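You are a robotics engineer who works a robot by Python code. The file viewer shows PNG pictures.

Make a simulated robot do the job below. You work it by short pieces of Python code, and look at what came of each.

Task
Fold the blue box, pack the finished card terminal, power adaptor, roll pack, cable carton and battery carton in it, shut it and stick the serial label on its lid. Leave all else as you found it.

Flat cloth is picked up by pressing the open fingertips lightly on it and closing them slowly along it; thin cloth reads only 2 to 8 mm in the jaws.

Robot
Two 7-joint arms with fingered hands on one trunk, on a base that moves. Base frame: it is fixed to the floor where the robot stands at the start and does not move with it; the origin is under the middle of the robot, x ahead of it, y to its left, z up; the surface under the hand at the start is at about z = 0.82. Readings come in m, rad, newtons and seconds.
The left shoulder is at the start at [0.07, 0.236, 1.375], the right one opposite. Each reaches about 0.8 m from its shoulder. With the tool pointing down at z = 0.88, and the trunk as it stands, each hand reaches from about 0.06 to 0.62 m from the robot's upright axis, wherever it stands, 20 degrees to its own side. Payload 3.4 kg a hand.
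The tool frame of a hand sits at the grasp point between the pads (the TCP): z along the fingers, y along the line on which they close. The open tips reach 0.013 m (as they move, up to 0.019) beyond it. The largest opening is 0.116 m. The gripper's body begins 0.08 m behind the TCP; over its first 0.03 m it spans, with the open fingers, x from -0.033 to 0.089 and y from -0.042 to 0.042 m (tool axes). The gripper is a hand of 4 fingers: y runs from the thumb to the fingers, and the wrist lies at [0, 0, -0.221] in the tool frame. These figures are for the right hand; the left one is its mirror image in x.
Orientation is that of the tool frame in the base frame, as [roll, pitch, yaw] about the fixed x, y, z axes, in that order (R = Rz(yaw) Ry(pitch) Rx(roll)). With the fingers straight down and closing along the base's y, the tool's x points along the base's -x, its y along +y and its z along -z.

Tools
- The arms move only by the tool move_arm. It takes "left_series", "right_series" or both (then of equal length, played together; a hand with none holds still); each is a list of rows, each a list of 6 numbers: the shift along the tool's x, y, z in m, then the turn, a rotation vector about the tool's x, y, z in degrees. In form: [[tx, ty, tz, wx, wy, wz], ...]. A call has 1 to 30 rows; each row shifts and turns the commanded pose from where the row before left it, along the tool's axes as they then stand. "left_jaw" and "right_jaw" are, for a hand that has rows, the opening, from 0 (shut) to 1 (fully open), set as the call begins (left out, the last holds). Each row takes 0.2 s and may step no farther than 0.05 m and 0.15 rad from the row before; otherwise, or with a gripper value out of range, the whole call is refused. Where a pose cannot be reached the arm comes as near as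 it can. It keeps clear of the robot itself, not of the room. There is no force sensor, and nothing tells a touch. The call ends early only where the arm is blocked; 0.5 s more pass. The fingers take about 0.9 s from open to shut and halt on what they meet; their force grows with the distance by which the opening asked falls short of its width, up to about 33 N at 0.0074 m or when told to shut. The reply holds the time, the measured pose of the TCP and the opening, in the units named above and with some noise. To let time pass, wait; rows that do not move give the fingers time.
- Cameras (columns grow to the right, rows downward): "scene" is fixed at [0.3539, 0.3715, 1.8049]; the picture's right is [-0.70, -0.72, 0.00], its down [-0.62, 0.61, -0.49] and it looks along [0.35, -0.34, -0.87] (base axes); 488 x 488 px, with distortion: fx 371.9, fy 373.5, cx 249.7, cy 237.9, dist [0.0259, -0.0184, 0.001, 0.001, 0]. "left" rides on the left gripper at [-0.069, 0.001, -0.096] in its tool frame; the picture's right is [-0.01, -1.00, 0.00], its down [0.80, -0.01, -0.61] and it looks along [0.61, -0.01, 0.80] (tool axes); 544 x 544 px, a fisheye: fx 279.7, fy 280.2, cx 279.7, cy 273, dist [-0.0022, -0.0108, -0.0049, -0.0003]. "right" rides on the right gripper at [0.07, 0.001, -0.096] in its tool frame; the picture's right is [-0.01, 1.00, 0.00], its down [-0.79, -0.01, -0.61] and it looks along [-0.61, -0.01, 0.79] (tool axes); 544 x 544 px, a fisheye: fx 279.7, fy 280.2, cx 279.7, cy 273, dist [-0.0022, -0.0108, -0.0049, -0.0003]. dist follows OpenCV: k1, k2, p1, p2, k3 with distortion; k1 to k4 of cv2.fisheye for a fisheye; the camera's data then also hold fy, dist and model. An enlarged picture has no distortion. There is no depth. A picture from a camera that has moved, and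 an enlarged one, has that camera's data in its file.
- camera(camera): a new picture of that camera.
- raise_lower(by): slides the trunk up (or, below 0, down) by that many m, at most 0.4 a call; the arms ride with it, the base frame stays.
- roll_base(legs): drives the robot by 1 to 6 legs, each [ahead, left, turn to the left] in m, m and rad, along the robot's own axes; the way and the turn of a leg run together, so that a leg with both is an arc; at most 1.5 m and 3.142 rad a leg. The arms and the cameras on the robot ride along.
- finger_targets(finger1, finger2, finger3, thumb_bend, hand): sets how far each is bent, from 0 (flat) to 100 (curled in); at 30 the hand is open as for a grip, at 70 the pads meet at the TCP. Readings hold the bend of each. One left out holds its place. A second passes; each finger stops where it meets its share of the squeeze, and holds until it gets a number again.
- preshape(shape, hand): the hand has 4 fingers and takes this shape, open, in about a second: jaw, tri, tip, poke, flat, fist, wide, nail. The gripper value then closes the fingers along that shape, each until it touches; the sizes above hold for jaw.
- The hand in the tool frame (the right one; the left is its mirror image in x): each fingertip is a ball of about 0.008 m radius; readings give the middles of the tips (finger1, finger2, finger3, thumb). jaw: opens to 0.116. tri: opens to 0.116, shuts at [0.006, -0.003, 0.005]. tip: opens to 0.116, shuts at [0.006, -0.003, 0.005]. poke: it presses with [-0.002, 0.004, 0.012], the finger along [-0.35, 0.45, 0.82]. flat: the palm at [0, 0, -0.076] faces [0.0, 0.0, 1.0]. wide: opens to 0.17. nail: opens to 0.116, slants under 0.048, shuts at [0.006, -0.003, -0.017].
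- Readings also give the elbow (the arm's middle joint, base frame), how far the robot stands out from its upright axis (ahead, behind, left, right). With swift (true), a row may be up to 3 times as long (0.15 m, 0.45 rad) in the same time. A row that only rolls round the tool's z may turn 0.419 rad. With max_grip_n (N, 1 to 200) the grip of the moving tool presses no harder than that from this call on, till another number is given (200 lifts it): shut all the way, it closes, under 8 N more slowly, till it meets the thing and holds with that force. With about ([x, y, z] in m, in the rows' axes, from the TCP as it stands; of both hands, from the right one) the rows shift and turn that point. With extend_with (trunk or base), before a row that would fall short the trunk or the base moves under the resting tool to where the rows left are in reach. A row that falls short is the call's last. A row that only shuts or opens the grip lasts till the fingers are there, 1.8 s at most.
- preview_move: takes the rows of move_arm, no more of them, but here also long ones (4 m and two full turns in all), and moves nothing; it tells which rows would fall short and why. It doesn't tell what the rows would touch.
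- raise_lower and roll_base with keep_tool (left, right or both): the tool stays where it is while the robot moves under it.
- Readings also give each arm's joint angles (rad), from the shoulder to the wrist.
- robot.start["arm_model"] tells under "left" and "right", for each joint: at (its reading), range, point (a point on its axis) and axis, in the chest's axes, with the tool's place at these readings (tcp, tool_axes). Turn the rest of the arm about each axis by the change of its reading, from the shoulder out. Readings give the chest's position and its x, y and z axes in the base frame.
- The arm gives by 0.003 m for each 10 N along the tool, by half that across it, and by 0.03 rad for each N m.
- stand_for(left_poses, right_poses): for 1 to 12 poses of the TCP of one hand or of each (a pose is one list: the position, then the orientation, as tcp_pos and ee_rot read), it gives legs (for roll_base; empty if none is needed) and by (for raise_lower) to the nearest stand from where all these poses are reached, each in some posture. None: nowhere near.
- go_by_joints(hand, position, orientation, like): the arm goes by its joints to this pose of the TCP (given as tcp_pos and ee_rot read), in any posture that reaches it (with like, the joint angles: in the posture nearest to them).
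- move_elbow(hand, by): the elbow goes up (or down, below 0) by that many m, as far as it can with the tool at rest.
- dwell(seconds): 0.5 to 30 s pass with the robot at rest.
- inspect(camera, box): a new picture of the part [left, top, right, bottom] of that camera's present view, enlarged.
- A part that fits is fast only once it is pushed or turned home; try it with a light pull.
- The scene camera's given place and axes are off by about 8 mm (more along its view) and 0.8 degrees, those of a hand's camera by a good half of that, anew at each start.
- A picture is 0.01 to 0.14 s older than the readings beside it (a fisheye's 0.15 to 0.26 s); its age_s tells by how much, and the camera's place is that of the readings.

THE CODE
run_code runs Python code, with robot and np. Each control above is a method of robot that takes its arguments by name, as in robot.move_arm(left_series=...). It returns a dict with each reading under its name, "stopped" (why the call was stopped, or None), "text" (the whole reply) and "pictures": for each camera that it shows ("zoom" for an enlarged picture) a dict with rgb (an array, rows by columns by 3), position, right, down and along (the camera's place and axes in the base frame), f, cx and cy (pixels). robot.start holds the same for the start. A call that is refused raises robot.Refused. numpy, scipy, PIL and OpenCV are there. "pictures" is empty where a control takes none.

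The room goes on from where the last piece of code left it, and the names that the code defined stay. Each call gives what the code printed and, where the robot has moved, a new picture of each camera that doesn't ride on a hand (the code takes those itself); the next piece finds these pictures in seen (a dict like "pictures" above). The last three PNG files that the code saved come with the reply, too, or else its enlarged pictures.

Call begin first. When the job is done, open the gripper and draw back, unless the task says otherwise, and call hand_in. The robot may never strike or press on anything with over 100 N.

Request:
begin()

```text
The code runs in /workdir/runs/start0.
clock: 0.0
left_tcp_pos: [0.4837, 0.2027, 0.9785]
left_ee_rot: [-3.14, -0.002, 3.142]
left_finger_gap: 0.1159
left_shape: jaw
left_bend: [30.0, 30.0, 30.0, 30.0]
left_fingertips: [[-0.0197, 0.0659, 0.0053], [0.0191, 0.0655, 0.0057], [0.0193, -0.0664, 0.0052], [-0.02, -0.0665, 0.0049]]
left_joint angles: [0.382, 0.215, -0.305, 1.573, 0.321, -1.874, 1.883]
left_elbow: [0.1947, 0.2884, 1.1363]
right_tcp_pos: [0.3197, -0.1388, 0.9813]
right_ee_rot: [3.141, -0.003, 3.141]
right_finger_gap: 0.1158
right_shape: jaw
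right_bend: [30.0, 30.0, 30.0, 30.0]
right_fingertips: [[0.0191, 0.0663, 0.0052], [-0.0189, 0.0663, 0.0056], [-0.0186, -0.0658, 0.0051], [0.0187, -0.0665, 0.005]]
right_joint angles: [-0.141, 0.143, -0.407, 2.187, 0.082, -1.998, -1.114]
right_elbow: [0.0587, -0.2622, 1.1022]
trunk travel left (down, up): [-0.882, 0.058]
robot x, y, heading: [-0.002, -0.0037, -0.001]
stands out: [0.58, 0.263, 0.35, 0.326]
chest position: [0.0031, 0.0013, 1.3758]
chest axes: [[1.0, 0.0, -0.0019], [0.0, 1.0, -0.0002], [0.0019, 0.0002, 1.0]]
at 0 s; pictures: scene
```

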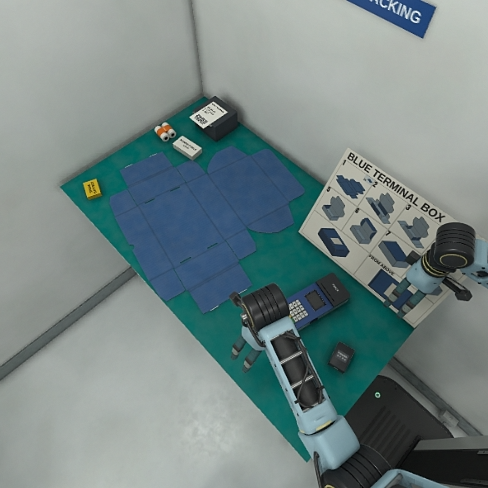

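```python
import pprint
print({k:v for k,v in robot.start.items() if k not in ('pictures','text')})
print(robot.start['text'])
for k,v in robot.start['pictures'].items(): print(k,{a:b for a,b in v.items() if a!='rgb'})
r=robot.inspect(camera='scene',box=[290,135,480,335])
r=robot.inspect(camera='scene',box=[60,90,310,340])
r=robot.inspect(camera='scene',box=[270,260,390,380])
```

```text
{'stopped': None, 'clock': 0.0, 'left_tcp_pos': [0.4837, 0.2027, 0.9785], 'left_ee_rot': [-3.14, -0.002, 3.142], 'left_finger_gap': 0.1159, 'left_shape': 'jaw', 'left_bend': [30.0, 30.0, 30.0, 30.0], 'left_fingertips': [[-0.0197, 0.0659, 0.0053], [0.0191, 0.0655, 0.0057], [0.0193, -0.0664, 0.0052], [-0.02, -0.0665, 0.0049]], 'left_joint angles': [0.382, 0.215, -0.305, 1.573, 0.321, -1.874, 1.883], 'left_elbow': [0.1947, 0.2884, 1.1363], 'right_tcp_pos': [0.3197, -0.1388, 0.9813], 'right_ee_rot': [3.141, -0.003, 3.141], 'right_finger_gap': 0.1158, 'right_shape': 'jaw', 'right_bend': [30.0, 30.0, 30.0, 30.0], 'right_fingertips': [[0.0191, 0.0663, 0.0052], [-0.0189, 0.0663, 0.0056], [-0.0186, -0.0658, 0.0051], [0.0187, -0.0665, 0.005]], 'right_joint angles': [-0.141, 0.143, -0.407, 2.187, 0.082, -1.998, -1.114], 'right_elbow': [0.0587, -0.2622, 1.1022], 'trunk travel left (down, up)': [-0.882, 0.058], 'robot x, y, heading': [-0.002, -0.0037, -0.001], 'stands out': [0.58, 0.263, 0.35, 0.326], 'chest position': [0.0031, 0.0013, 1.3758], 'chest axes': [[1.0, 0.0, -0.0019], [0.0, 1.0, -0.0002], [0.0019, 0.0002, 1.0]], 'arm_model': {'left': {'at': [0.38293, 0.21537, -0.30456, 1.57324, 0.32079, -1.87379, 1.88338], 'range': [[-1.15192, 2.96706], [-0.40143, 2.56563], [-2.56563, 2.56563], [0.03491, 2.51327], [-2.86234, 2.86234], [-2.00713, 2.00713], [-3.00197, 3.00197]], 'point': [[0.0674, 0.1689,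 0.0003], [0.0674, 0.2358, 0.0003], [0.0975, 0.2534, -0.074], [0.1937, 0.2859, -0.2388], [0.2924, 0.2635, -0.2355], [0.4797, 0.2029, -0.1734], [0.4798, 0.203, -0.2284]], 'axis': [[0.0, -1.0, -0.0002], [0.9269, -0.0001, 0.3754], [-0.3667, -0.2139, 0.9054], [-0.2014, -0.9319, -0.3018], [-0.9074, 0.2935, -0.3009], [-0.3075, -0.9515, -0.001], [-0.0028, -0.0002, 1.0]], 'slides': [False, False, False, False, False, False, False], 'tcp': [0.4803, 0.203, -0.3948], 'tool_axes': [[-1.0, 0.0, -0.0028], [0.0, 1.0, 0.0002], [0.0028, 0.0002, -1.0]]}, 'right': {'at': [-0.14085, 0.14382, -0.40666, 2.18707, 0.08203, -1.99823, -1.11282], 'range': [[-1.15192, 2.96706], [-0.40143, 2.56563], [-2.56563, 2.56563], [0.03491, 2.51327], [-2.86234, 2.86234], [-2.00713, 2.00713], [-3.00197, 3.00197]], 'point': [[0.0674, -0.1695, 0.0002], [0.0674, -0.2364, 0.0002], [0.0562, -0.2481, -0.0803], [0.0558, -0.2643, -0.2732], [0.1467, -0.2221, -0.2586], [0.3149, -0.1391, -0.1726], [0.315, -0.1391, -0.2276]], 'axis': [[0.0, -1.0, -0.0002], [-0.9904, 0.0, 0.1385], [-0.137, -0.1431, -0.9802], [0.41, -0.909, 0.0754], [0.8151, 0.4022, 0.417], [0.4421, -0.897, 0.001], [0.0028, 0.0003, -1.0]], 'slides': [False, False, False, False, False, False, False], 'tcp': [0.3155, -0.139, -0.394], 'tool_axes': [[-1.0, -0.0001, -0.0028], [-0.0001, 1.0, 0.0003], [0.0028, 0.0003, -1.0]]}}}
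clock: 0.0
left_tcp_pos: [0.4837, 0.2027, 0.9785]
left_ee_rot: [-3.14, -0.002, 3.142]
left_finger_gap: 0.1159
left_shape: jaw
left_bend: [30.0, 30.0, 30.0, 30.0]
left_fingertips: [[-0.0197, 0.0659, 0.0053], [0.0191, 0.0655, 0.0057], [0.0193, -0.0664, 0.0052], [-0.02, -0.0665, 0.0049]]
left_joint angles: [0.382, 0.215, -0.305, 1.573, 0.321, -1.874, 1.883]
left_elbow: [0.1947, 0.2884, 1.1363]
right_tcp_pos: [0.3197, -0.1388, 0.9813]
right_ee_rot: [3.141, -0.003, 3.141]
right_finger_gap: 0.1158
right_shape: jaw
right_bend: [30.0, 30.0, 30.0, 30.0]
right_fingertips: [[0.0191, 0.0663, 0.0052], [-0.0189, 0.0663, 0.0056], [-0.0186, -0.0658, 0.0051], [0.0187, -0.0665, 0.005]]
right_joint angles: [-0.141, 0.143, -0.407, 2.187, 0.082, -1.998, -1.114]
right_elbow: [0.0587, -0.2622, 1.1022]
trunk travel left (down, up): [-0.882, 0.058]
robot x, y, heading: [-0.002, -0.0037, -0.001]
stands out: [0.58, 0.263, 0.35, 0.326]
chest position: [0.0031, 0.0013, 1.3758]
chest axes: [[1.0, 0.0, -0.0019], [0.0, 1.0, -0.0002], [0.0019, 0.0002, 1.0]]
scene {'position': array([0.3539, 0.3715, 1.8049]), 'right': array([-0.697 , -0.7171,  0.    ]), 'down': array([-0.6232,  0.6057, -0.4947]), 'along': array([ 0.3547, -0.3448, -0.8691]), 'f': 371.9, 'cx': 249.7, 'cy': 237.9, 'fy': 373.5, 'dist': array([ 0.0259, -0.0184,  0.001 ,  0.001 ,  0.    ]), 'model': 'radial', 'age_s': 0.019}
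right {'position': array([ 0.2504, -0.1377,  1.0759]), 'right': array([9.6e-03, 1.0e+00, 5.0e-04]), 'down': array([ 0.7956, -0.0079,  0.6058]), 'along': array([ 0.6058, -0.0055, -0.7956]), 'f': 279.7, 'cx': 279.7, 'cy': 273.0, 'fy': 280.2, 'dist': array([-0.0022, -0.0108, -0.0049, -0.0003]), 'model': 'fisheye', 'age_s': 0.209}
left {'position': array([0.5537, 0.2043, 1.075 ]), 'right': array([ 9.5e-03, -1.0e+00,  4.0e-04]), 'down': array([-0.7939, -0.0074,  0.608 ]), 'along': array([-0.608, -0.006, -0.794]), 'f': 279.7, 'cx': 279.7, 'cy': 273.0, 'fy': 280.2, 'dist': array([-0.0022, -0.0108, -0.0049, -0.0003]), 'model': 'fisheye', 'age_s': 0.25}
at 0 s; pictures: 002_zoom.png, 003_zoom.png, 004_zoom.png
```

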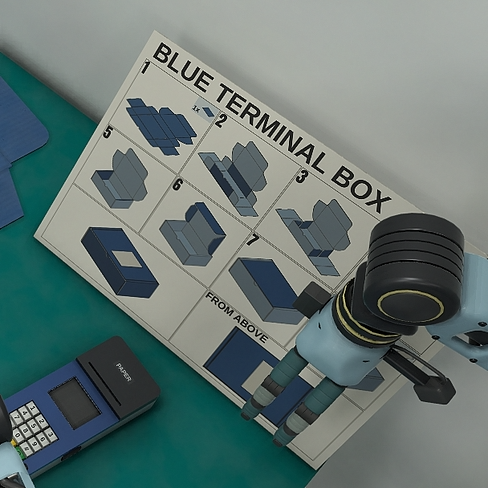

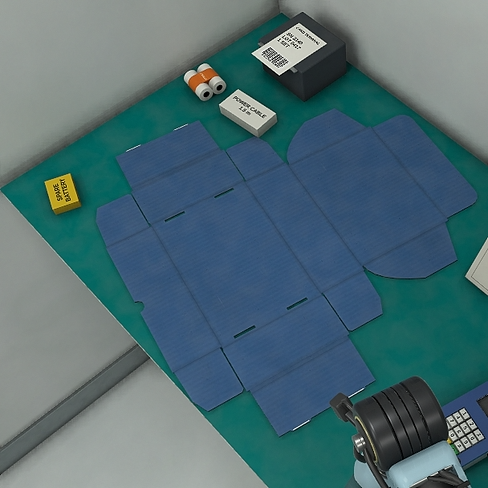

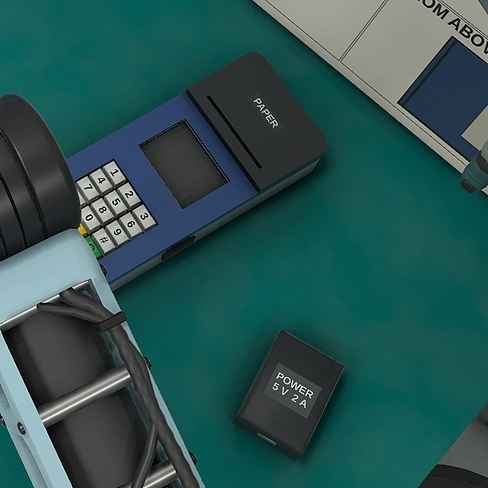

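```python
import cv2
from PIL import Image
from scipy.spatial.transform import Rotation as Rot
np.set_printoptions(precision=4,suppress=True,linewidth=160)
def proj(c,P):
    P=np.asarray(P,float); sh=P.shape[:-1]; P=P.reshape(-1,3)-c['position']
    X=P@c['right'];Y=P@c['down'];Z=P@c['along']
    fx=c['f'];fy=c.get('fy',fx);d=c.get('dist',None);m=c.get('model',None)
    if m=='fisheye':
        r=np.hypot(X,Y)+1e-12; th=np.arctan2(r,Z); t2=th*th
        td=th*(1+d[0]*t2+d[1]*t2**2+d[2]*t2**3+d[3]*t2**4)
        u=X/r*td;v=Y/r*td
        bad=th>1.5
    else:
        bad=Z<1e-3
        Zs=np.where(bad,1,Z);x=X/Zs;y=Y/Zs
        if d is not None and m=='radial':
            r2=x*x+y*y;k=1+d[0]*r2+d[1]*r2**2+d[4]*r2**3
            u=x*k+2*d[2]*x*y+d[3]*(r2+2*x*x); v=y*k+d[2]*(r2+2*y*y)+2*d[3]*x*y
            bad|=r2>1.6
        else: u,v=x,y
    o=np.stack([u*fx+c['cx'],v*fy+c['cy']],-1); o[bad]=-1000
    return o.reshape(sh+(2,))
def ray(c,uv):
    u=(uv[0]-c['cx'])/c['f']; v=(uv[1]-c['cy'])/c.get('fy',c['f']); d=c.get('dist',None);m=c.get('model',None)
    if m=='fisheye':
        td=np.hypot(u,v)+1e-12; th=td
        for i in range(30):
            t2=th*th; th=td/(1+d[0]*t2+d[1]*t2**2+d[2]*t2**3+d[3]*t2**4)
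        D=np.array([u/td*np.sin(th),v/td*np.sin(th),np.cos(th)])
    else:
        x,y=u,v
        if d is not None and m=='radial':
            for i in range(20):
                r2=x*x+y*y;k=1+d[0]*r2+d[1]*r2**2+d[4]*r2**3
                x=(u-2*d[2]*x*y-d[3]*(r2+2*x*x))/k; y=(v-d[2]*(r2+2*y*y)-2*d[3]*x*y)/k
        D=np.array([x,y,1.]);D/=np.linalg.norm(D)
    return D[0]*c['right']+D[1]*c['down']+D[2]*c['along']
def hit(c,uv,z=0.82):
    d=ray(c,uv); t=(z-c['position'][2])/d[2]; return c['position']+t*d
def tri(obs):
    A=np.zeros((3,3));b=np.zeros(3)
    for c,uv in obs:
        d=ray(c,uv);M=np.eye(3)-np.outer(d,d);A+=M;b+=M@c['position']
    p=np.linalg.solve(A,b)
    return p,[float(np.linalg.norm(np.cross(p-c['position'],ray(c,uv)))) for c,uv in obs]
def ortho(c,x0,x1,y0,y1,z=0.82,res=0.001,name=None,grid=0.05):
    # picture: right = +x, up = +y
    xs=np.arange(x0,x1,res);ys=np.arange(y1,y0,-res)
    X,Y=np.meshgrid(xs,ys);P=np.stack([X,Y,np.full_like(X,z)],-1)
    uv=proj(c,P).astype(np.float32)
    im=cv2.remap(np.ascontiguousarray(c['rgb']).astype(np.uint8),uv[...,0],uv[...,1],cv2.INTER_CUBIC)
    if grid:
        for gx in np.arange(np.ceil(x0/grid)*grid,x1,grid):
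            i=int(round((gx-x0)/res)); cv2.line(im,(i,0),(i,8),(255,255,0),1); cv2.putText(im,'%.2f'%gx,(i-14,20),0,0.35,(255,255,0),1)
            for gy in np.arange(np.ceil(y0/grid)*grid,y1,grid):
                j=int(round((y1-gy)/res)); cv2.circle(im,(i,j),1,(255,255,0),-1)
        for gy in np.arange(np.ceil(y0/grid)*grid,y1,grid):
            j=int(round((y1-gy)/res)); cv2.putText(im,'%.2f'%gy,(2,j+4),0,0.35,(255,255,0),1)
    if name: Image.fromarray(im).save(name)
    return im
def save(c,name,scale=1,gamma=1):
    im=c['rgb'] if isinstance(c,dict) else c
    im=np.ascontiguousarray(im).astype(np.uint8)
    if gamma!=1: im=(255*(im/255.)**gamma).astype(np.uint8)
    if scale!=1: im=cv2.resize(im,None,fx=scale,fy=scale,interpolation=cv2.INTER_CUBIC)
    Image.fromarray(im).save(name)
S0=robot.start['pictures']['scene']
ortho(S0,0.1,1.45,-0.5,0.5,res=0.00125,name='o.png',grid=0.1)
save(robot.start['pictures']['left'],'l.png');save(robot.start['pictures']['right'],'r.png')
```

```text
at 0 s; pictures: o.png, l.png, r.png
```

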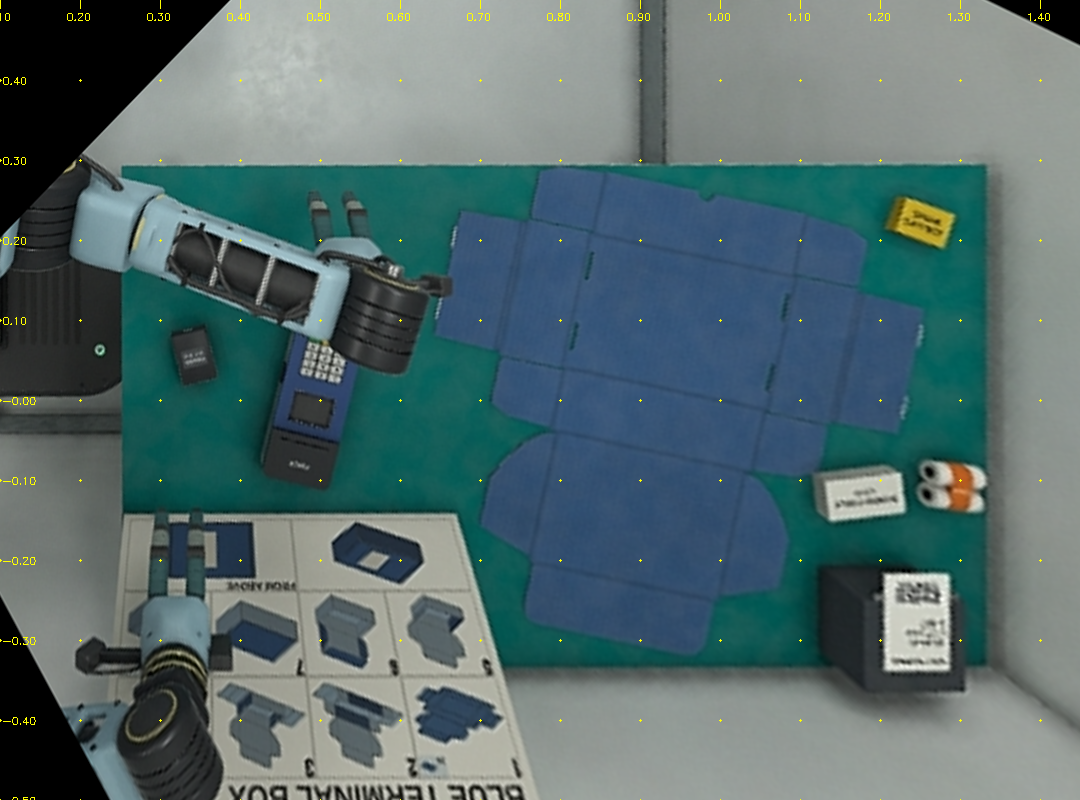

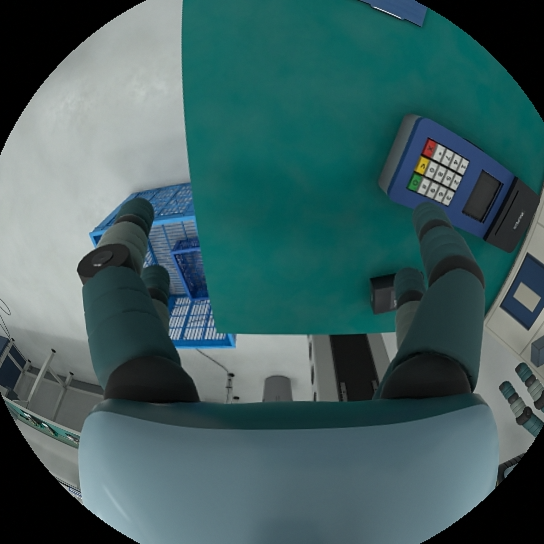

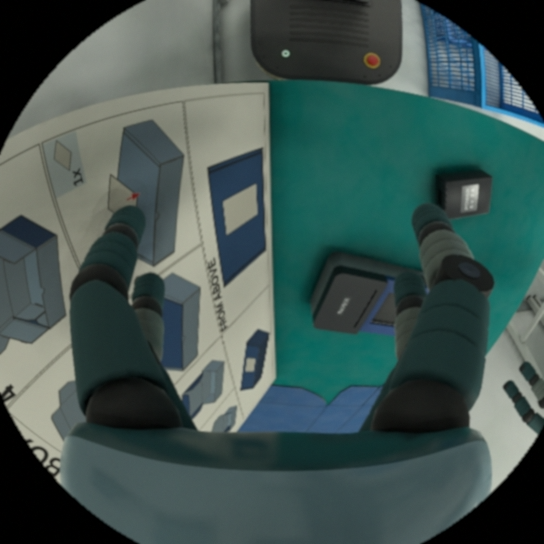

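```python
L0=robot.start['pictures']['left'];R0=robot.start['pictures']['right']
ortho(L0,-1.5,1.5,-1.0,2.0,z=0,res=0.0035,name='a.png',grid=0.5)
ortho(R0,-1.5,1.5,-1.0,2.0,z=0,res=0.0035,name='b.png',grid=0.5)
ortho(S0,-0.7,2.3,-1.0,2.0,z=0,res=0.0035,name='c.png',grid=0.5)
```

```text
at 0 s; pictures: a.png, b.png, c.png
```

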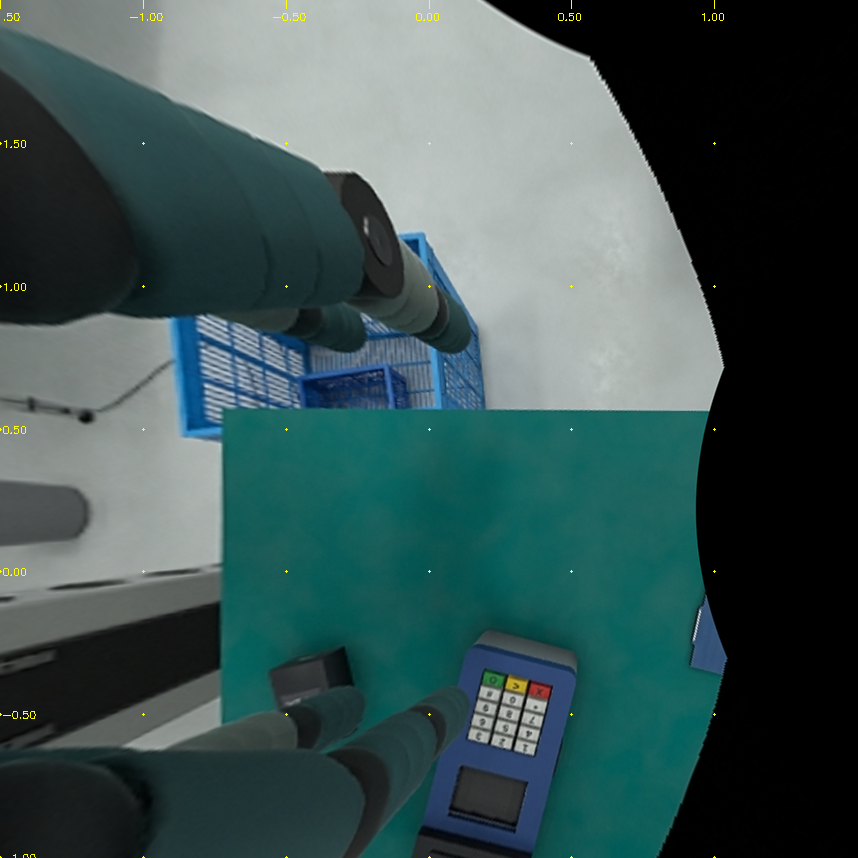

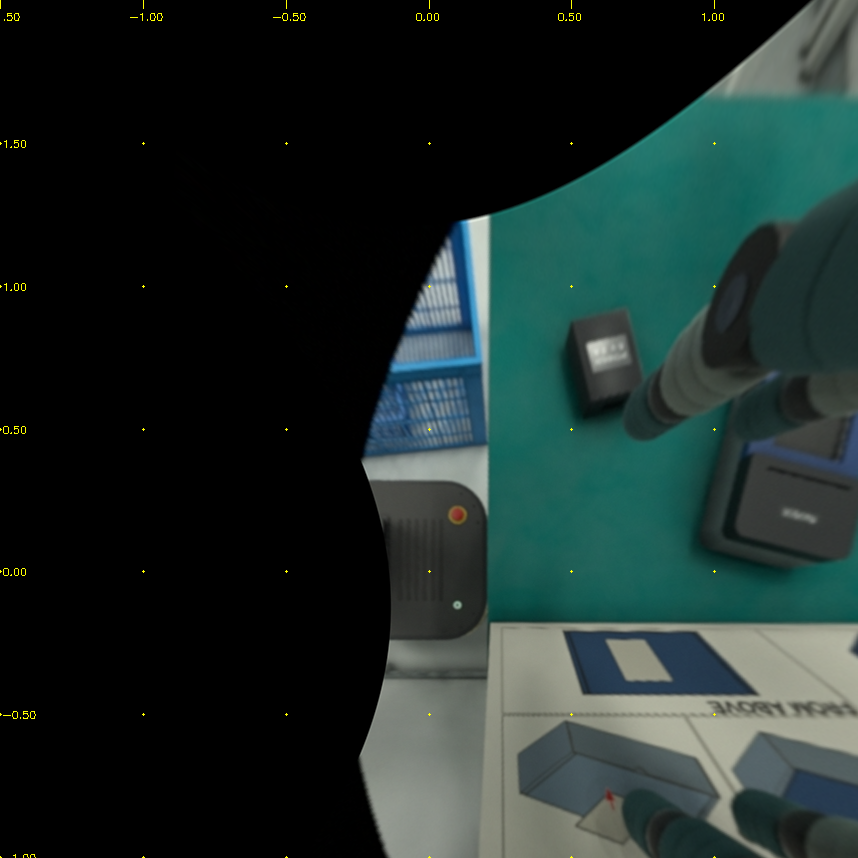

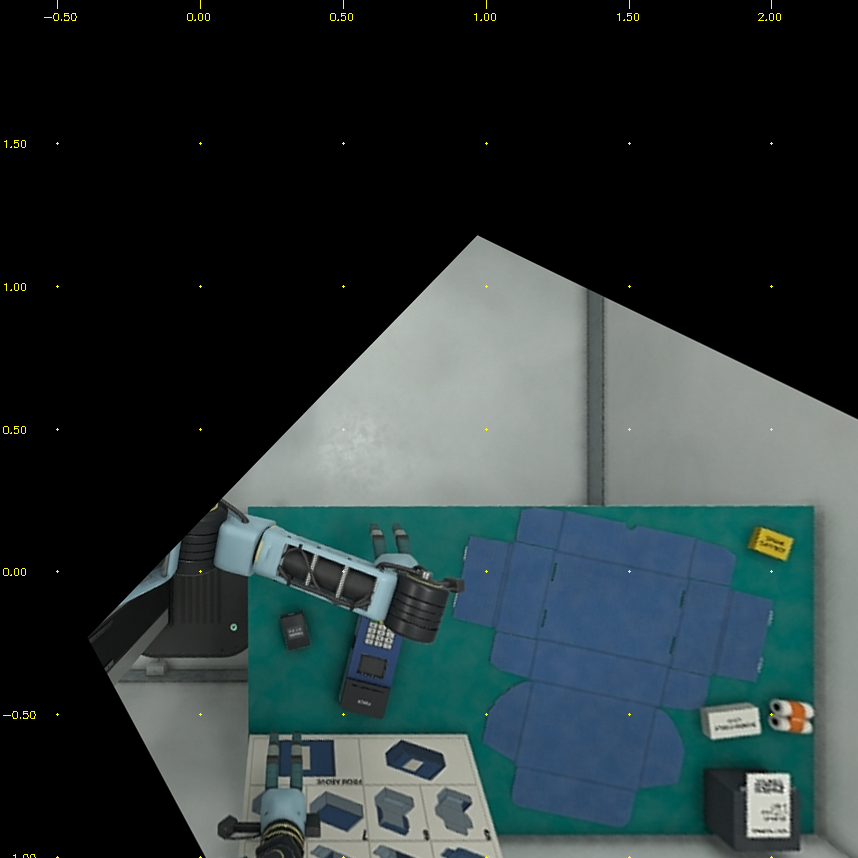

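```python
ST=dict(robot.start)
def upd(r):
    for k,v in r.items():
        if k not in('pictures',): ST[k]=v
    return r
def Rm(e): return Rot.from_euler('xyz',e).as_matrix()
def eul(R): return Rot.from_matrix(R).as_euler('xyz').tolist()
def meas(h): return np.array(ST[h+'_tcp_pos'],float),Rm(ST[h+'_ee_rot'])
CMD={}
def sync(h=None):
    for k in ([h] if h else ['left','right']): CMD[k]=meas(k)
sync()
def unit(v): v=np.asarray(v,float); return v/np.linalg.norm(v)
def frame(z,y):
    z=unit(z);y=np.asarray(y,float);y=unit(y-z*(y@z));x=np.cross(y,z);return np.stack([x,y,z],1)
def rax(ax,deg): return Rot.from_rotvec(unit(ax)*np.radians(deg)).as_matrix()
def nsteps(a,b,step,ang):
    return max(1,int(np.ceil(max(np.linalg.norm(b[0]-a[0])/step,Rot.from_matrix(a[1].T@b[1]).magnitude()/ang)-1e-9)))
def interp(a,b,n):
    rv=Rot.from_matrix(a[1].T@b[1]).as_rotvec()
    return [(a[0]+(b[0]-a[0])*(i+1)/n,a[1]@Rot.from_rotvec(rv*(i+1)/n).as_matrix()) for i in range(n)]
def rows_of(a,ps):
    out=[]
    for b in ps:
        out.append([float(x) for x in np.r_[a[1].T@(b[0]-a[0]),np.degrees(Rot.from_matrix(a[1].T@b[1]).as_rotvec())]]);a=b
    return out
def norm_wp(h,wps):
    out=[];cur=CMD[h]
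    for w in wps:
        p,R=w
        cur=(cur[0] if p is None else np.array(p,float),cur[1] if R is None else np.array(R,float));out.append(cur)
    return out
def err(h):
    p,R=meas(h);return p-CMD[h][0],np.degrees(Rot.from_matrix(R@CMD[h][1].T).as_rotvec())
def show(h):
    p,R=meas(h);e,w=err(h)
    print(h,'p',p,'z',R[:,2].round(2),'y',R[:,1].round(2),'err mm',(e*1000).round(1),'deg',w.round(1),'gap',ST[h+'_finger_gap'],'q',np.round(ST[h+'_joint angles'],2))
def path(left=None,right=None,step=0.04,ang=0.13,lj=None,rj=None,quiet=False,**kw):
    W={h:norm_wp(h,w) for h,w in(('left',left),('right',right)) if w is not None}
    m=max(len(w) for w in W.values())
    for h in W: W[h]=W[h]+[W[h][-1]]*(m-len(W[h]))
    P={h:[] for h in W};cur={h:CMD[h] for h in W}
    for i in range(m):
        n=max(nsteps(cur[h],W[h][i],step,ang) for h in W)
        for h in W: P[h]+=interp(cur[h],W[h][i],n);cur[h]=W[h][i]
    N=len(next(iter(P.values())));ok=True
    for s in range(0,N,30):
        a={}
        for h in W: a[h+'_series']=rows_of(CMD[h],P[h][s:s+30])
        if s==0:
            if lj is not None: a['left_jaw']=float(lj)
            if rj is not None: a['right_jaw']=float(rj)
        r=upd(robot.move_arm(**a,**kw))
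        for h in W: CMD[h]=P[h][s:s+30][-1]
        if r['stopped']:
            print('STOPPED',r['stopped']);print(r['text'][:600]);ok=False
            for h in W: show(h);sync(h)
            break
    if not quiet and ok:
        for h in W: show(h)
    return ok
def go(h,p=None,R=None,jaw=None,**kw):
    return path(**{h:[(p,R)],h[0]+'j':jaw},**kw)
def rel(h,d,**kw): return go(h,CMD[h][0]+np.array(d,float),**kw)
def prev(h,wps):
    r=robot.preview_move(**{h+'_series':rows_of(CMD[h],norm_wp(h,wps))});print(r['text']);return r
def gbj(h,p,R,like=None):
    a=dict(hand=h,position=[float(x) for x in p],orientation=eul(R))
    if like is not None:a['like']=[float(x) for x in like]
    r=upd(robot.go_by_joints(**a));CMD[h]=(np.array(p,float),np.array(R))
    if r['stopped']: print('STOPPED',r['stopped']);sync(h)
    show(h);return r
def cam(n):
    r=robot.camera(camera=n);upd(r);return r['pictures'][n]
def zoom(n,box):
    r=robot.inspect(camera=n,box=[int(b) for b in box]);return r['pictures']['zoom']
DOWN=Rm([np.pi,0,np.pi])
go('right',[0.30,-0.05,1.15])
go('left',[0.40,0.25,1.10])
r=robot.camera(camera='scene');print(r['text'])
zoom('scene',[295,140,480,335])
```

```text
STOPPED stopped in row 2 (right hand): the arm was blocked; the commanded pose is now the measured one
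clock: 1.7
left_tcp_pos: [0.4841, 0.203, 0.9791]
left_ee_rot: [-3.14, -0.002, 3.14]
left_finger_gap: 0.1159
left_shape: jaw
left_bend: [30.0, 30.0, 30.0, 30.0]
left_fingertips: [[-0.0197, 0.0659, 0.0053], [0.0191, 0.0655, 0.0057], [0.0193, -0.0664, 0.0052], [-0.02, -0.0665, 0.0049]]
left_joint angles: [0.384, 0.215, -0.304, 1.573, 0.321, -1.876, 1.883]
left_elbow: [0.1947, 0.2884, 1.1363]
right_tcp_pos: [0.3213, -0.116, 0.9929]
right_ee_rot: [3.128, 0.009, -3.141]
right_finger_gap: 0.1158
right_shape: jaw
right_bend: [30.0, 30.0, 30.0, 30.0]
right_fingertips: [[0.0191, 0.0663, 0.0052], [-0.018
right p [ 0.3213 -0.116   0.9929] z [ 0.01  0.01 -1.  ] y [-0.    1.    0.01] err mm [  21.3  -66.  -157.1] deg [ 0.7 -0.7  0.1] gap 0.1158 q [-0.02  0.26 -0.55  2.19  0.24 -2.01 -0.89]
left p [0.3989 0.2502 1.1   ] z [-0. -0. -1.] y [-0.  1. -0.] err mm [-1.1  0.2  0. ] deg [0. 0. 0.] gap 0.1159 q [ 0.43  0.8  -0.42  2.13  1.02 -2.02  2.33]
taken
at 4 s; pictures: scene, 008_zoom.png
```

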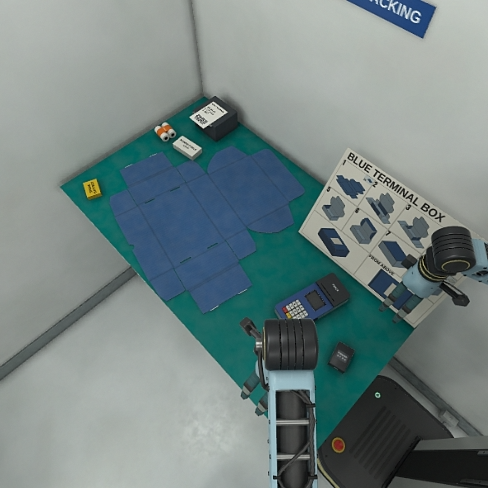

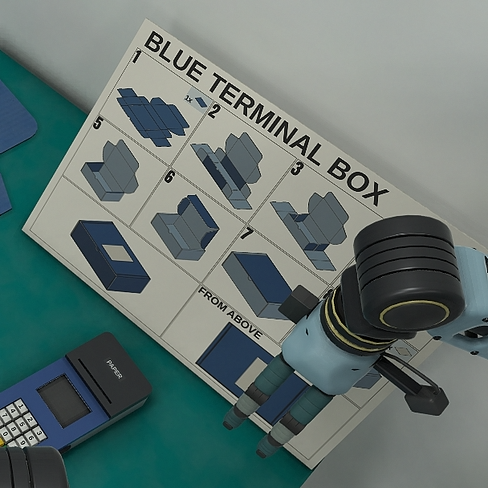

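```python
r=upd(robot.dwell(seconds=0.5));print(r['text'])
Rr=cam('right');save(Rr,'r.png',1.5)
S=cam('scene')
# wall foot on floor
for uv in [(400,368),(440,397),(480,425),(10,372),(120,282)]: print(uv,hit(S,uv,0))
zoom('scene',[368,300,488,420])
```

```text
clock: 4.3
left_tcp_pos: [0.3988, 0.2502, 1.0999]
left_ee_rot: [-3.139, -0.002, 3.142]
left_finger_gap: 0.1159
left_shape: jaw
left_bend: [30.0, 30.0, 30.0, 30.0]
left_fingertips: [[-0.0197, 0.0659, 0.0053], [0.0191, 0.0655, 0.0057], [0.0193, -0.0664, 0.0052], [-0.02, -0.0665, 0.0049]]
left_joint angles: [0.429, 0.801, -0.419, 2.128, 1.016, -2.016, 2.328]
left_elbow: [0.1773, 0.4236, 1.2058]
right_tcp_pos: [0.3196, -0.1155, 0.9931]
right_ee_rot: [3.128, 0.009, -3.141]
right_finger_gap: 0.1158
right_shape: jaw
right_bend: [30.0, 30.0, 30.0, 30.0]
right_fingertips: [[0.0191, 0.0663, 0.0052], [-0.0189, 0.0663, 0.0056], [-0.0186, -0.0658, 0.0051], [0.0187, -0.0665, 0.005]]
right_joint angles: [-0.019, 0.262, -0.553, 2.189, 0.239, -2.004, -0.894]
right_elbow: [0.0852, -0.2931, 1.1033]
trunk travel left (down, up): [-0.882, 0.058]
robot x, y, heading: [-0.0021, -0.0035, -0.001]
stands out: [0.495, 0.263, 0.502, 0.358]
chest position: [0.0033, 0.0012, 1.3748]
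chest axes: [[1.0, -0.0006, -0.0017], [0.0006, 1.0, -0.0007], [0.0017, 0.0007, 1.0]]
(400, 368) [ 0.1108 -0.3626  0.    ]
(440, 397) [-0.0831 -0.3866  0.    ]
(480, 425) [-0.2619 -0.4125 -0.    ]
(10, 372) [1.3541 0.9406 0.    ]
(120, 282) [1.3737 0.3247 0.    ]
at 4 s; pictures: scene, r.png
```

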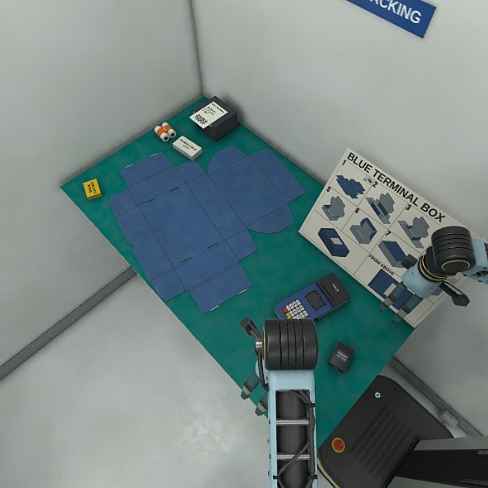

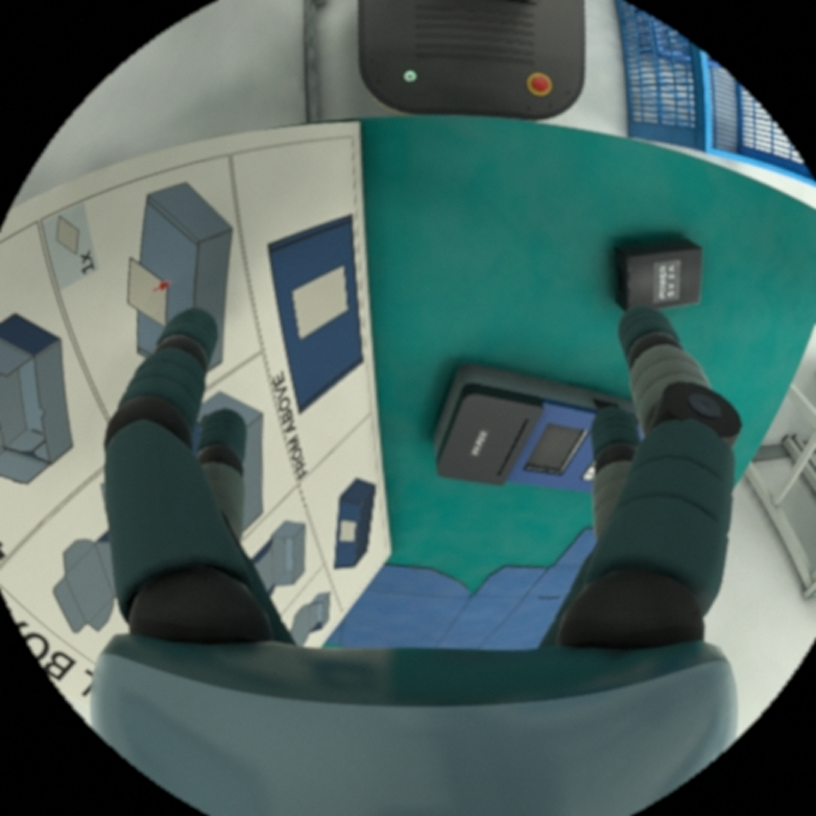

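```python
def roll(legs,**kw):
    r=upd(robot.roll_base(legs=legs,**kw));sync()
    print('base',ST['robot x, y, heading'],'stopped',r['stopped'],'out',ST['stands out']);return r
def lift(by,**kw):
    r=upd(robot.raise_lower(by=by,**kw));sync();print('chest',ST['chest position'],r['stopped'],ST['trunk travel left (down, up)']);return r
roll([[0,0.07,0]])
print(ST['right_elbow'],ST['right_tcp_pos'])
AM=robot.start['arm_model']
def fk(h,q,full=False):
    m=AM[h];R=np.eye(3);t=np.zeros(3);pts=[];axs=[]
    for i in range(7):
        a=np.array(m['axis'][i]);p=np.array(m['point'][i])
        pts.append(R@p+t);axs.append(R@a)
        Ri=Rot.from_rotvec(unit(a)*(q[i]-m['at'][i])).as_matrix()
        t=R@(p-Ri@p)+t;R=R@Ri
    p=R@np.array(m['tcp'])+t;Rt=R@np.array(m['tool_axes']).T
    return (p,Rt,np.array(pts),np.array(axs)) if full else (p,Rt)
def chest(): return np.array(ST['chest position']),np.array(ST['chest axes']).T
for h in('left','right'):
    c,Rc=chest();p,R,pts,_=fk(h,ST[h+'_joint angles'],True);print(c+Rc@p,ST[h+'_tcp_pos'],c+Rc@pts[3],ST[h+'_elbow'])
Z=zoom('scene',[295,140,480,335])
```

```text
base [-0.0012, 0.0686, -0.003] stopped None out [0.495, 0.263, 0.505, 0.355]
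[0.0884, -0.2218, 1.1068] [0.3202, -0.0415, 0.9921]
[0.3967 0.3241 1.0996] [0.3994, 0.3244, 1.0997] [0.1763 0.4993 1.2037] [0.1771, 0.4935, 1.2039]
[ 0.3191 -0.0423  0.9927] [0.3202, -0.0415, 0.9921] [ 0.0894 -0.2181  1.107 ] [0.0884, -0.2218, 1.1068]
at 6 s; pictures: scene, 016_zoom.png
```

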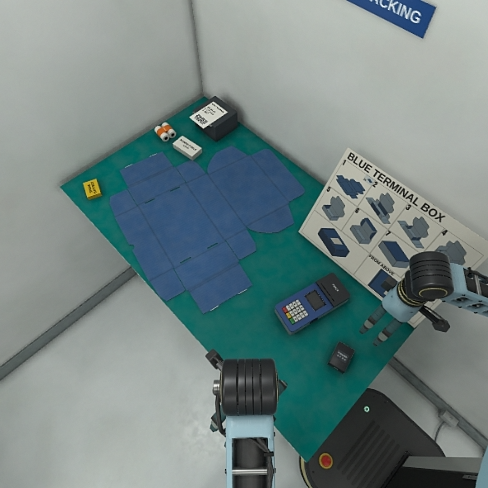

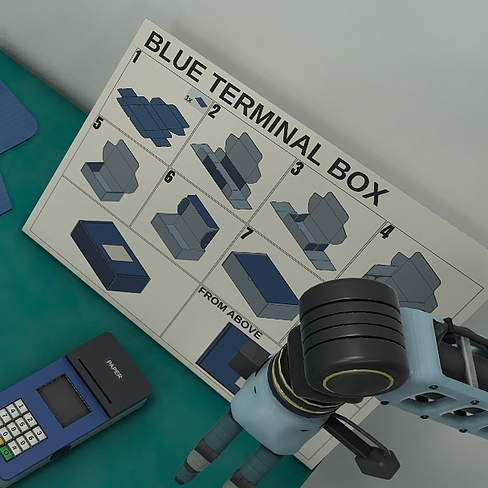

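```python
L1=cam('left');save(L1,'l.png',1.5)
ortho(L1,-2.0,1.5,-0.6,2.4,z=0,res=0.0035,name='a.png',grid=0.5)
zoom('scene',[330,145,460,275])
im=zoom('scene',[315,160,395,240]);save(im,'z.png',1.6)
```

```text
at 6 s; pictures: l.png, a.png, z.png
```

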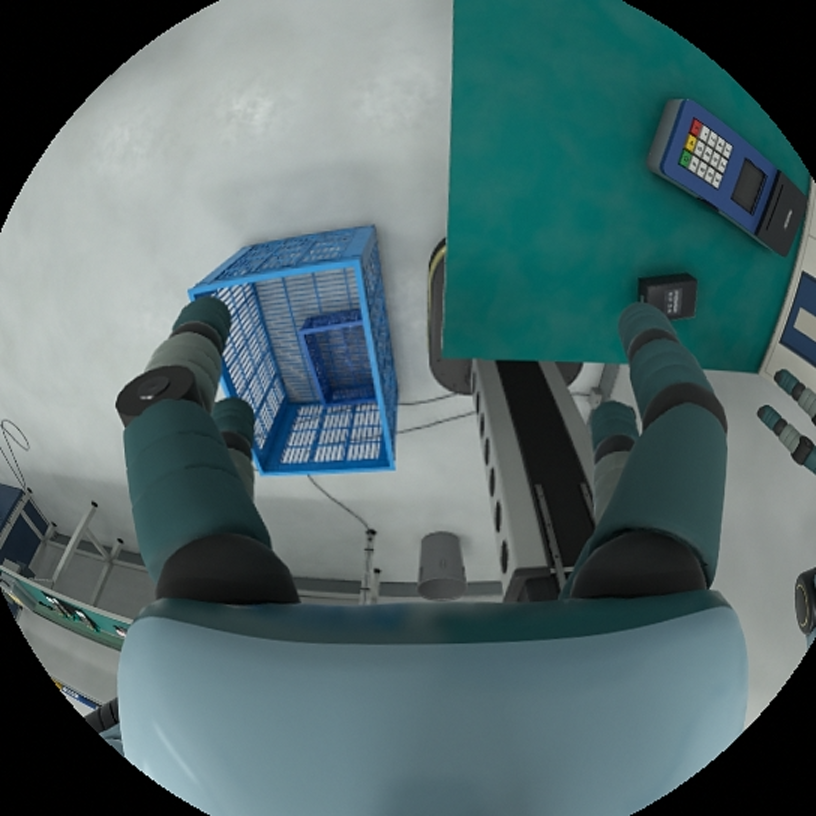

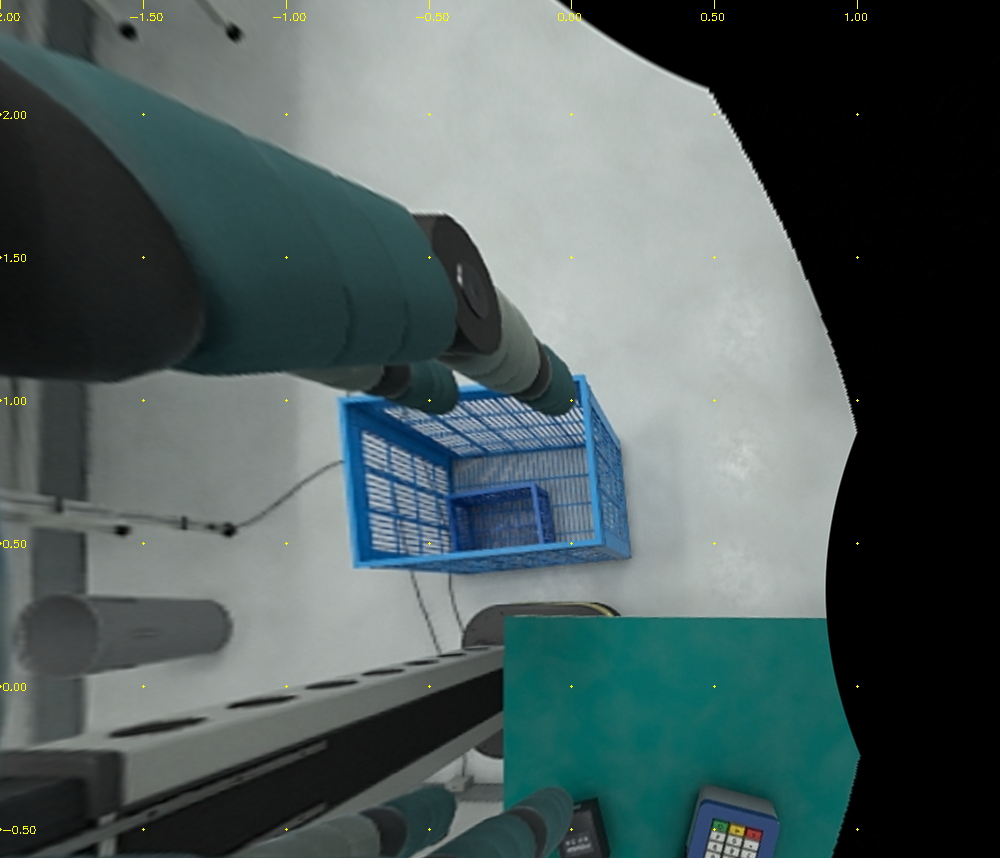

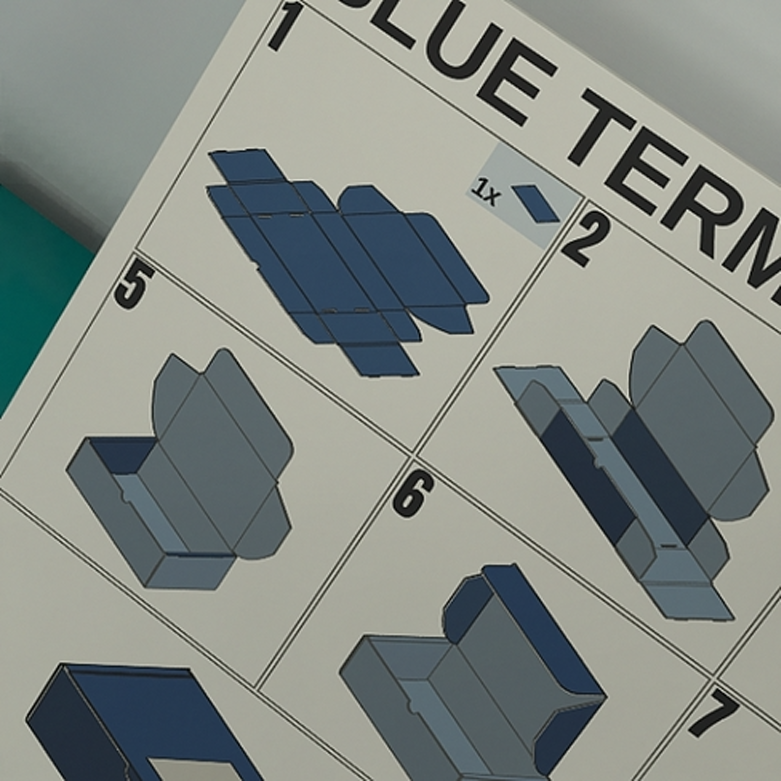

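```python
roll([[-0.45,0.0,0]])
L1=cam('left');save(L1,'l.png',1.5)
ortho(L1,-2.0,1.0,-0.6,2.4,z=0,res=0.0035,name='a.png',grid=0.25)
im=zoom('scene',[290,135,488,340]);save(im,'z.png',2)
```

```text
base [-0.455, 0.0741, -0.008] stopped None out [0.497, 0.263, 0.502, 0.358]
at 9 s; pictures: scene, l.png, a.png, z.png
```

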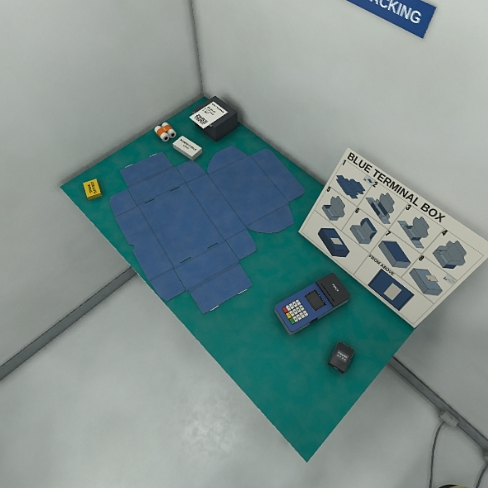

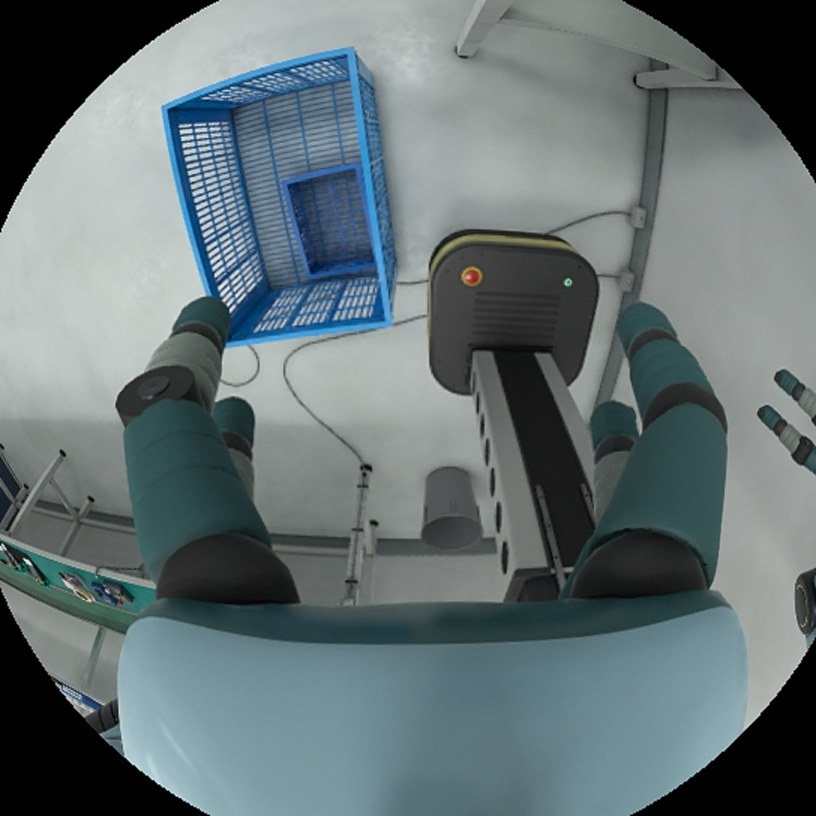

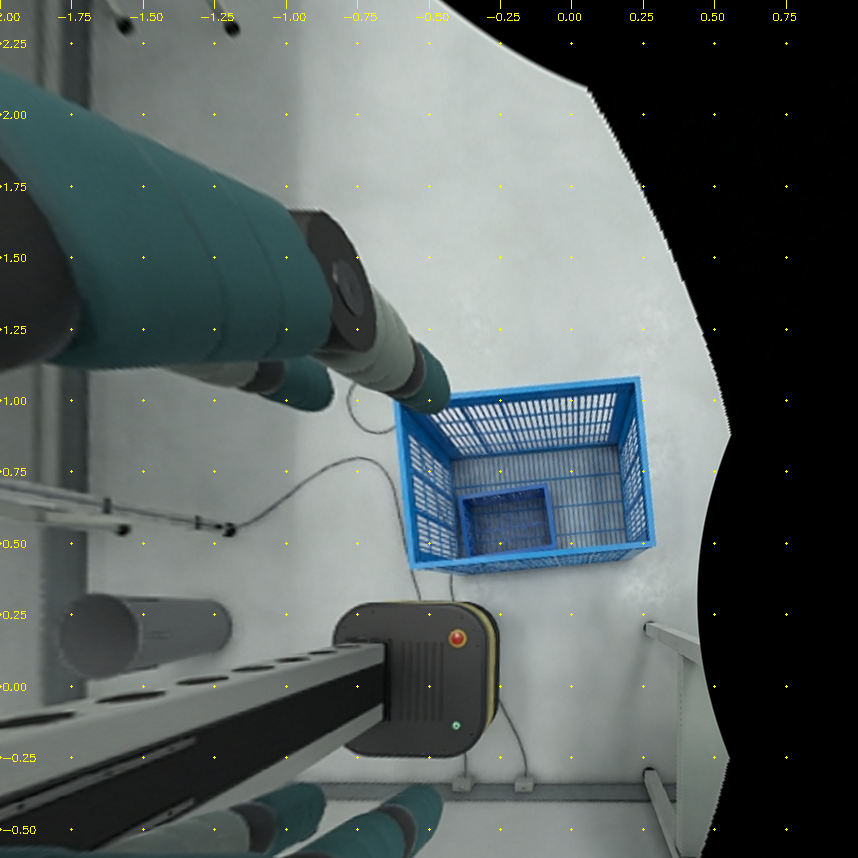

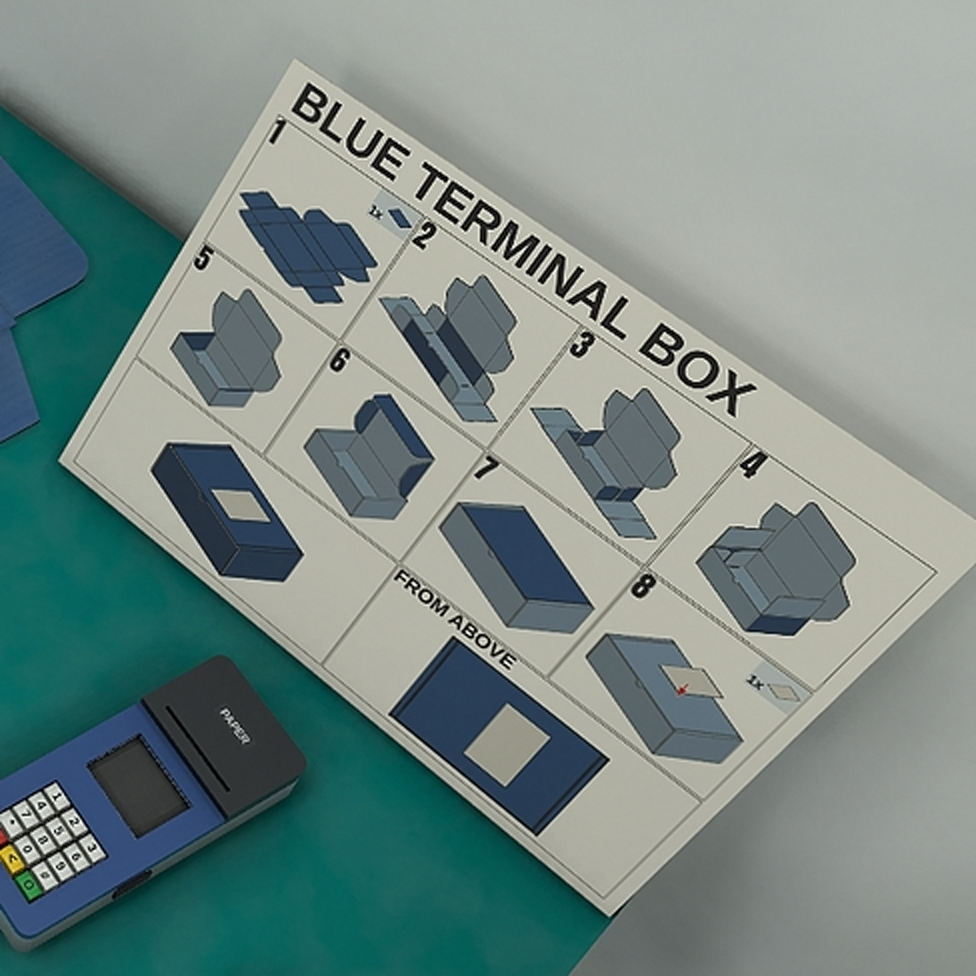

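```python
Zb=im
S=cam('scene')
bl=hit(Zb,(59/2,461/2));br=hit(Zb,(611/2,916/2));print(bl,br)
# top-left corner: same x as bl
d=ray(Zb,(294/2,59/2));t=(bl[0]-Zb['position'][0])/d[0];tl=Zb['position']+t*d;print(tl)
eu=unit(br-bl);ev=tl-bl;ev-=eu*(ev@eu);H=np.linalg.norm(ev);ev/=H;Wd=np.linalg.norm(br-bl);print(Wd,H,ev)
def plane_view(c,o,eu,ev,u0,u1,v0,v1,res):
    U,V=np.meshgrid(np.arange(u0,u1,res),np.arange(v1,v0,-res))
    uv=proj(c,o+U[...,None]*eu+V[...,None]*ev).astype(np.float32)
    m=(uv[...,0]>=1)&(uv[...,1]>=1)&(uv[...,0]<c['rgb'].shape[1]-2)&(uv[...,1]<c['rgb'].shape[0]-2)
    return cv2.remap(np.ascontiguousarray(c['rgb']).astype(np.uint8),uv[...,0],uv[...,1],cv2.INTER_CUBIC),m
acc=None
for x in range(290,430,60):
  for y in range(140,280,60):
    z=zoom('scene',[x,y,min(x+80,488),y+80])
    a,m=plane_view(z,bl,eu,ev,0,Wd,0,H,0.00025)
    if acc is None: acc=np.zeros_like(a)
    acc[m]=a[m]
print(acc.shape)
h,w=acc.shape[:2]
save(acc[:int(h*0.72),:w//2+20],'a.png',1.2,0.7);save(acc[:int(h*0.72),w//2-20:],'b.png',1.2,0.7);save(acc[int(h*0.62):],'c.png',0.8,0.7)
```

```text
[ 0.6671 -0.1415  0.82  ] [ 0.2528 -0.1432  0.82  ]
[ 0.6671 -0.2887  1.0771]
0.4142238690938581 0.2962049391453123 [ 0.002  -0.4967  0.8679]
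(1185, 1657, 3)
at 9 s; pictures: a.png, b.png, c.png
```

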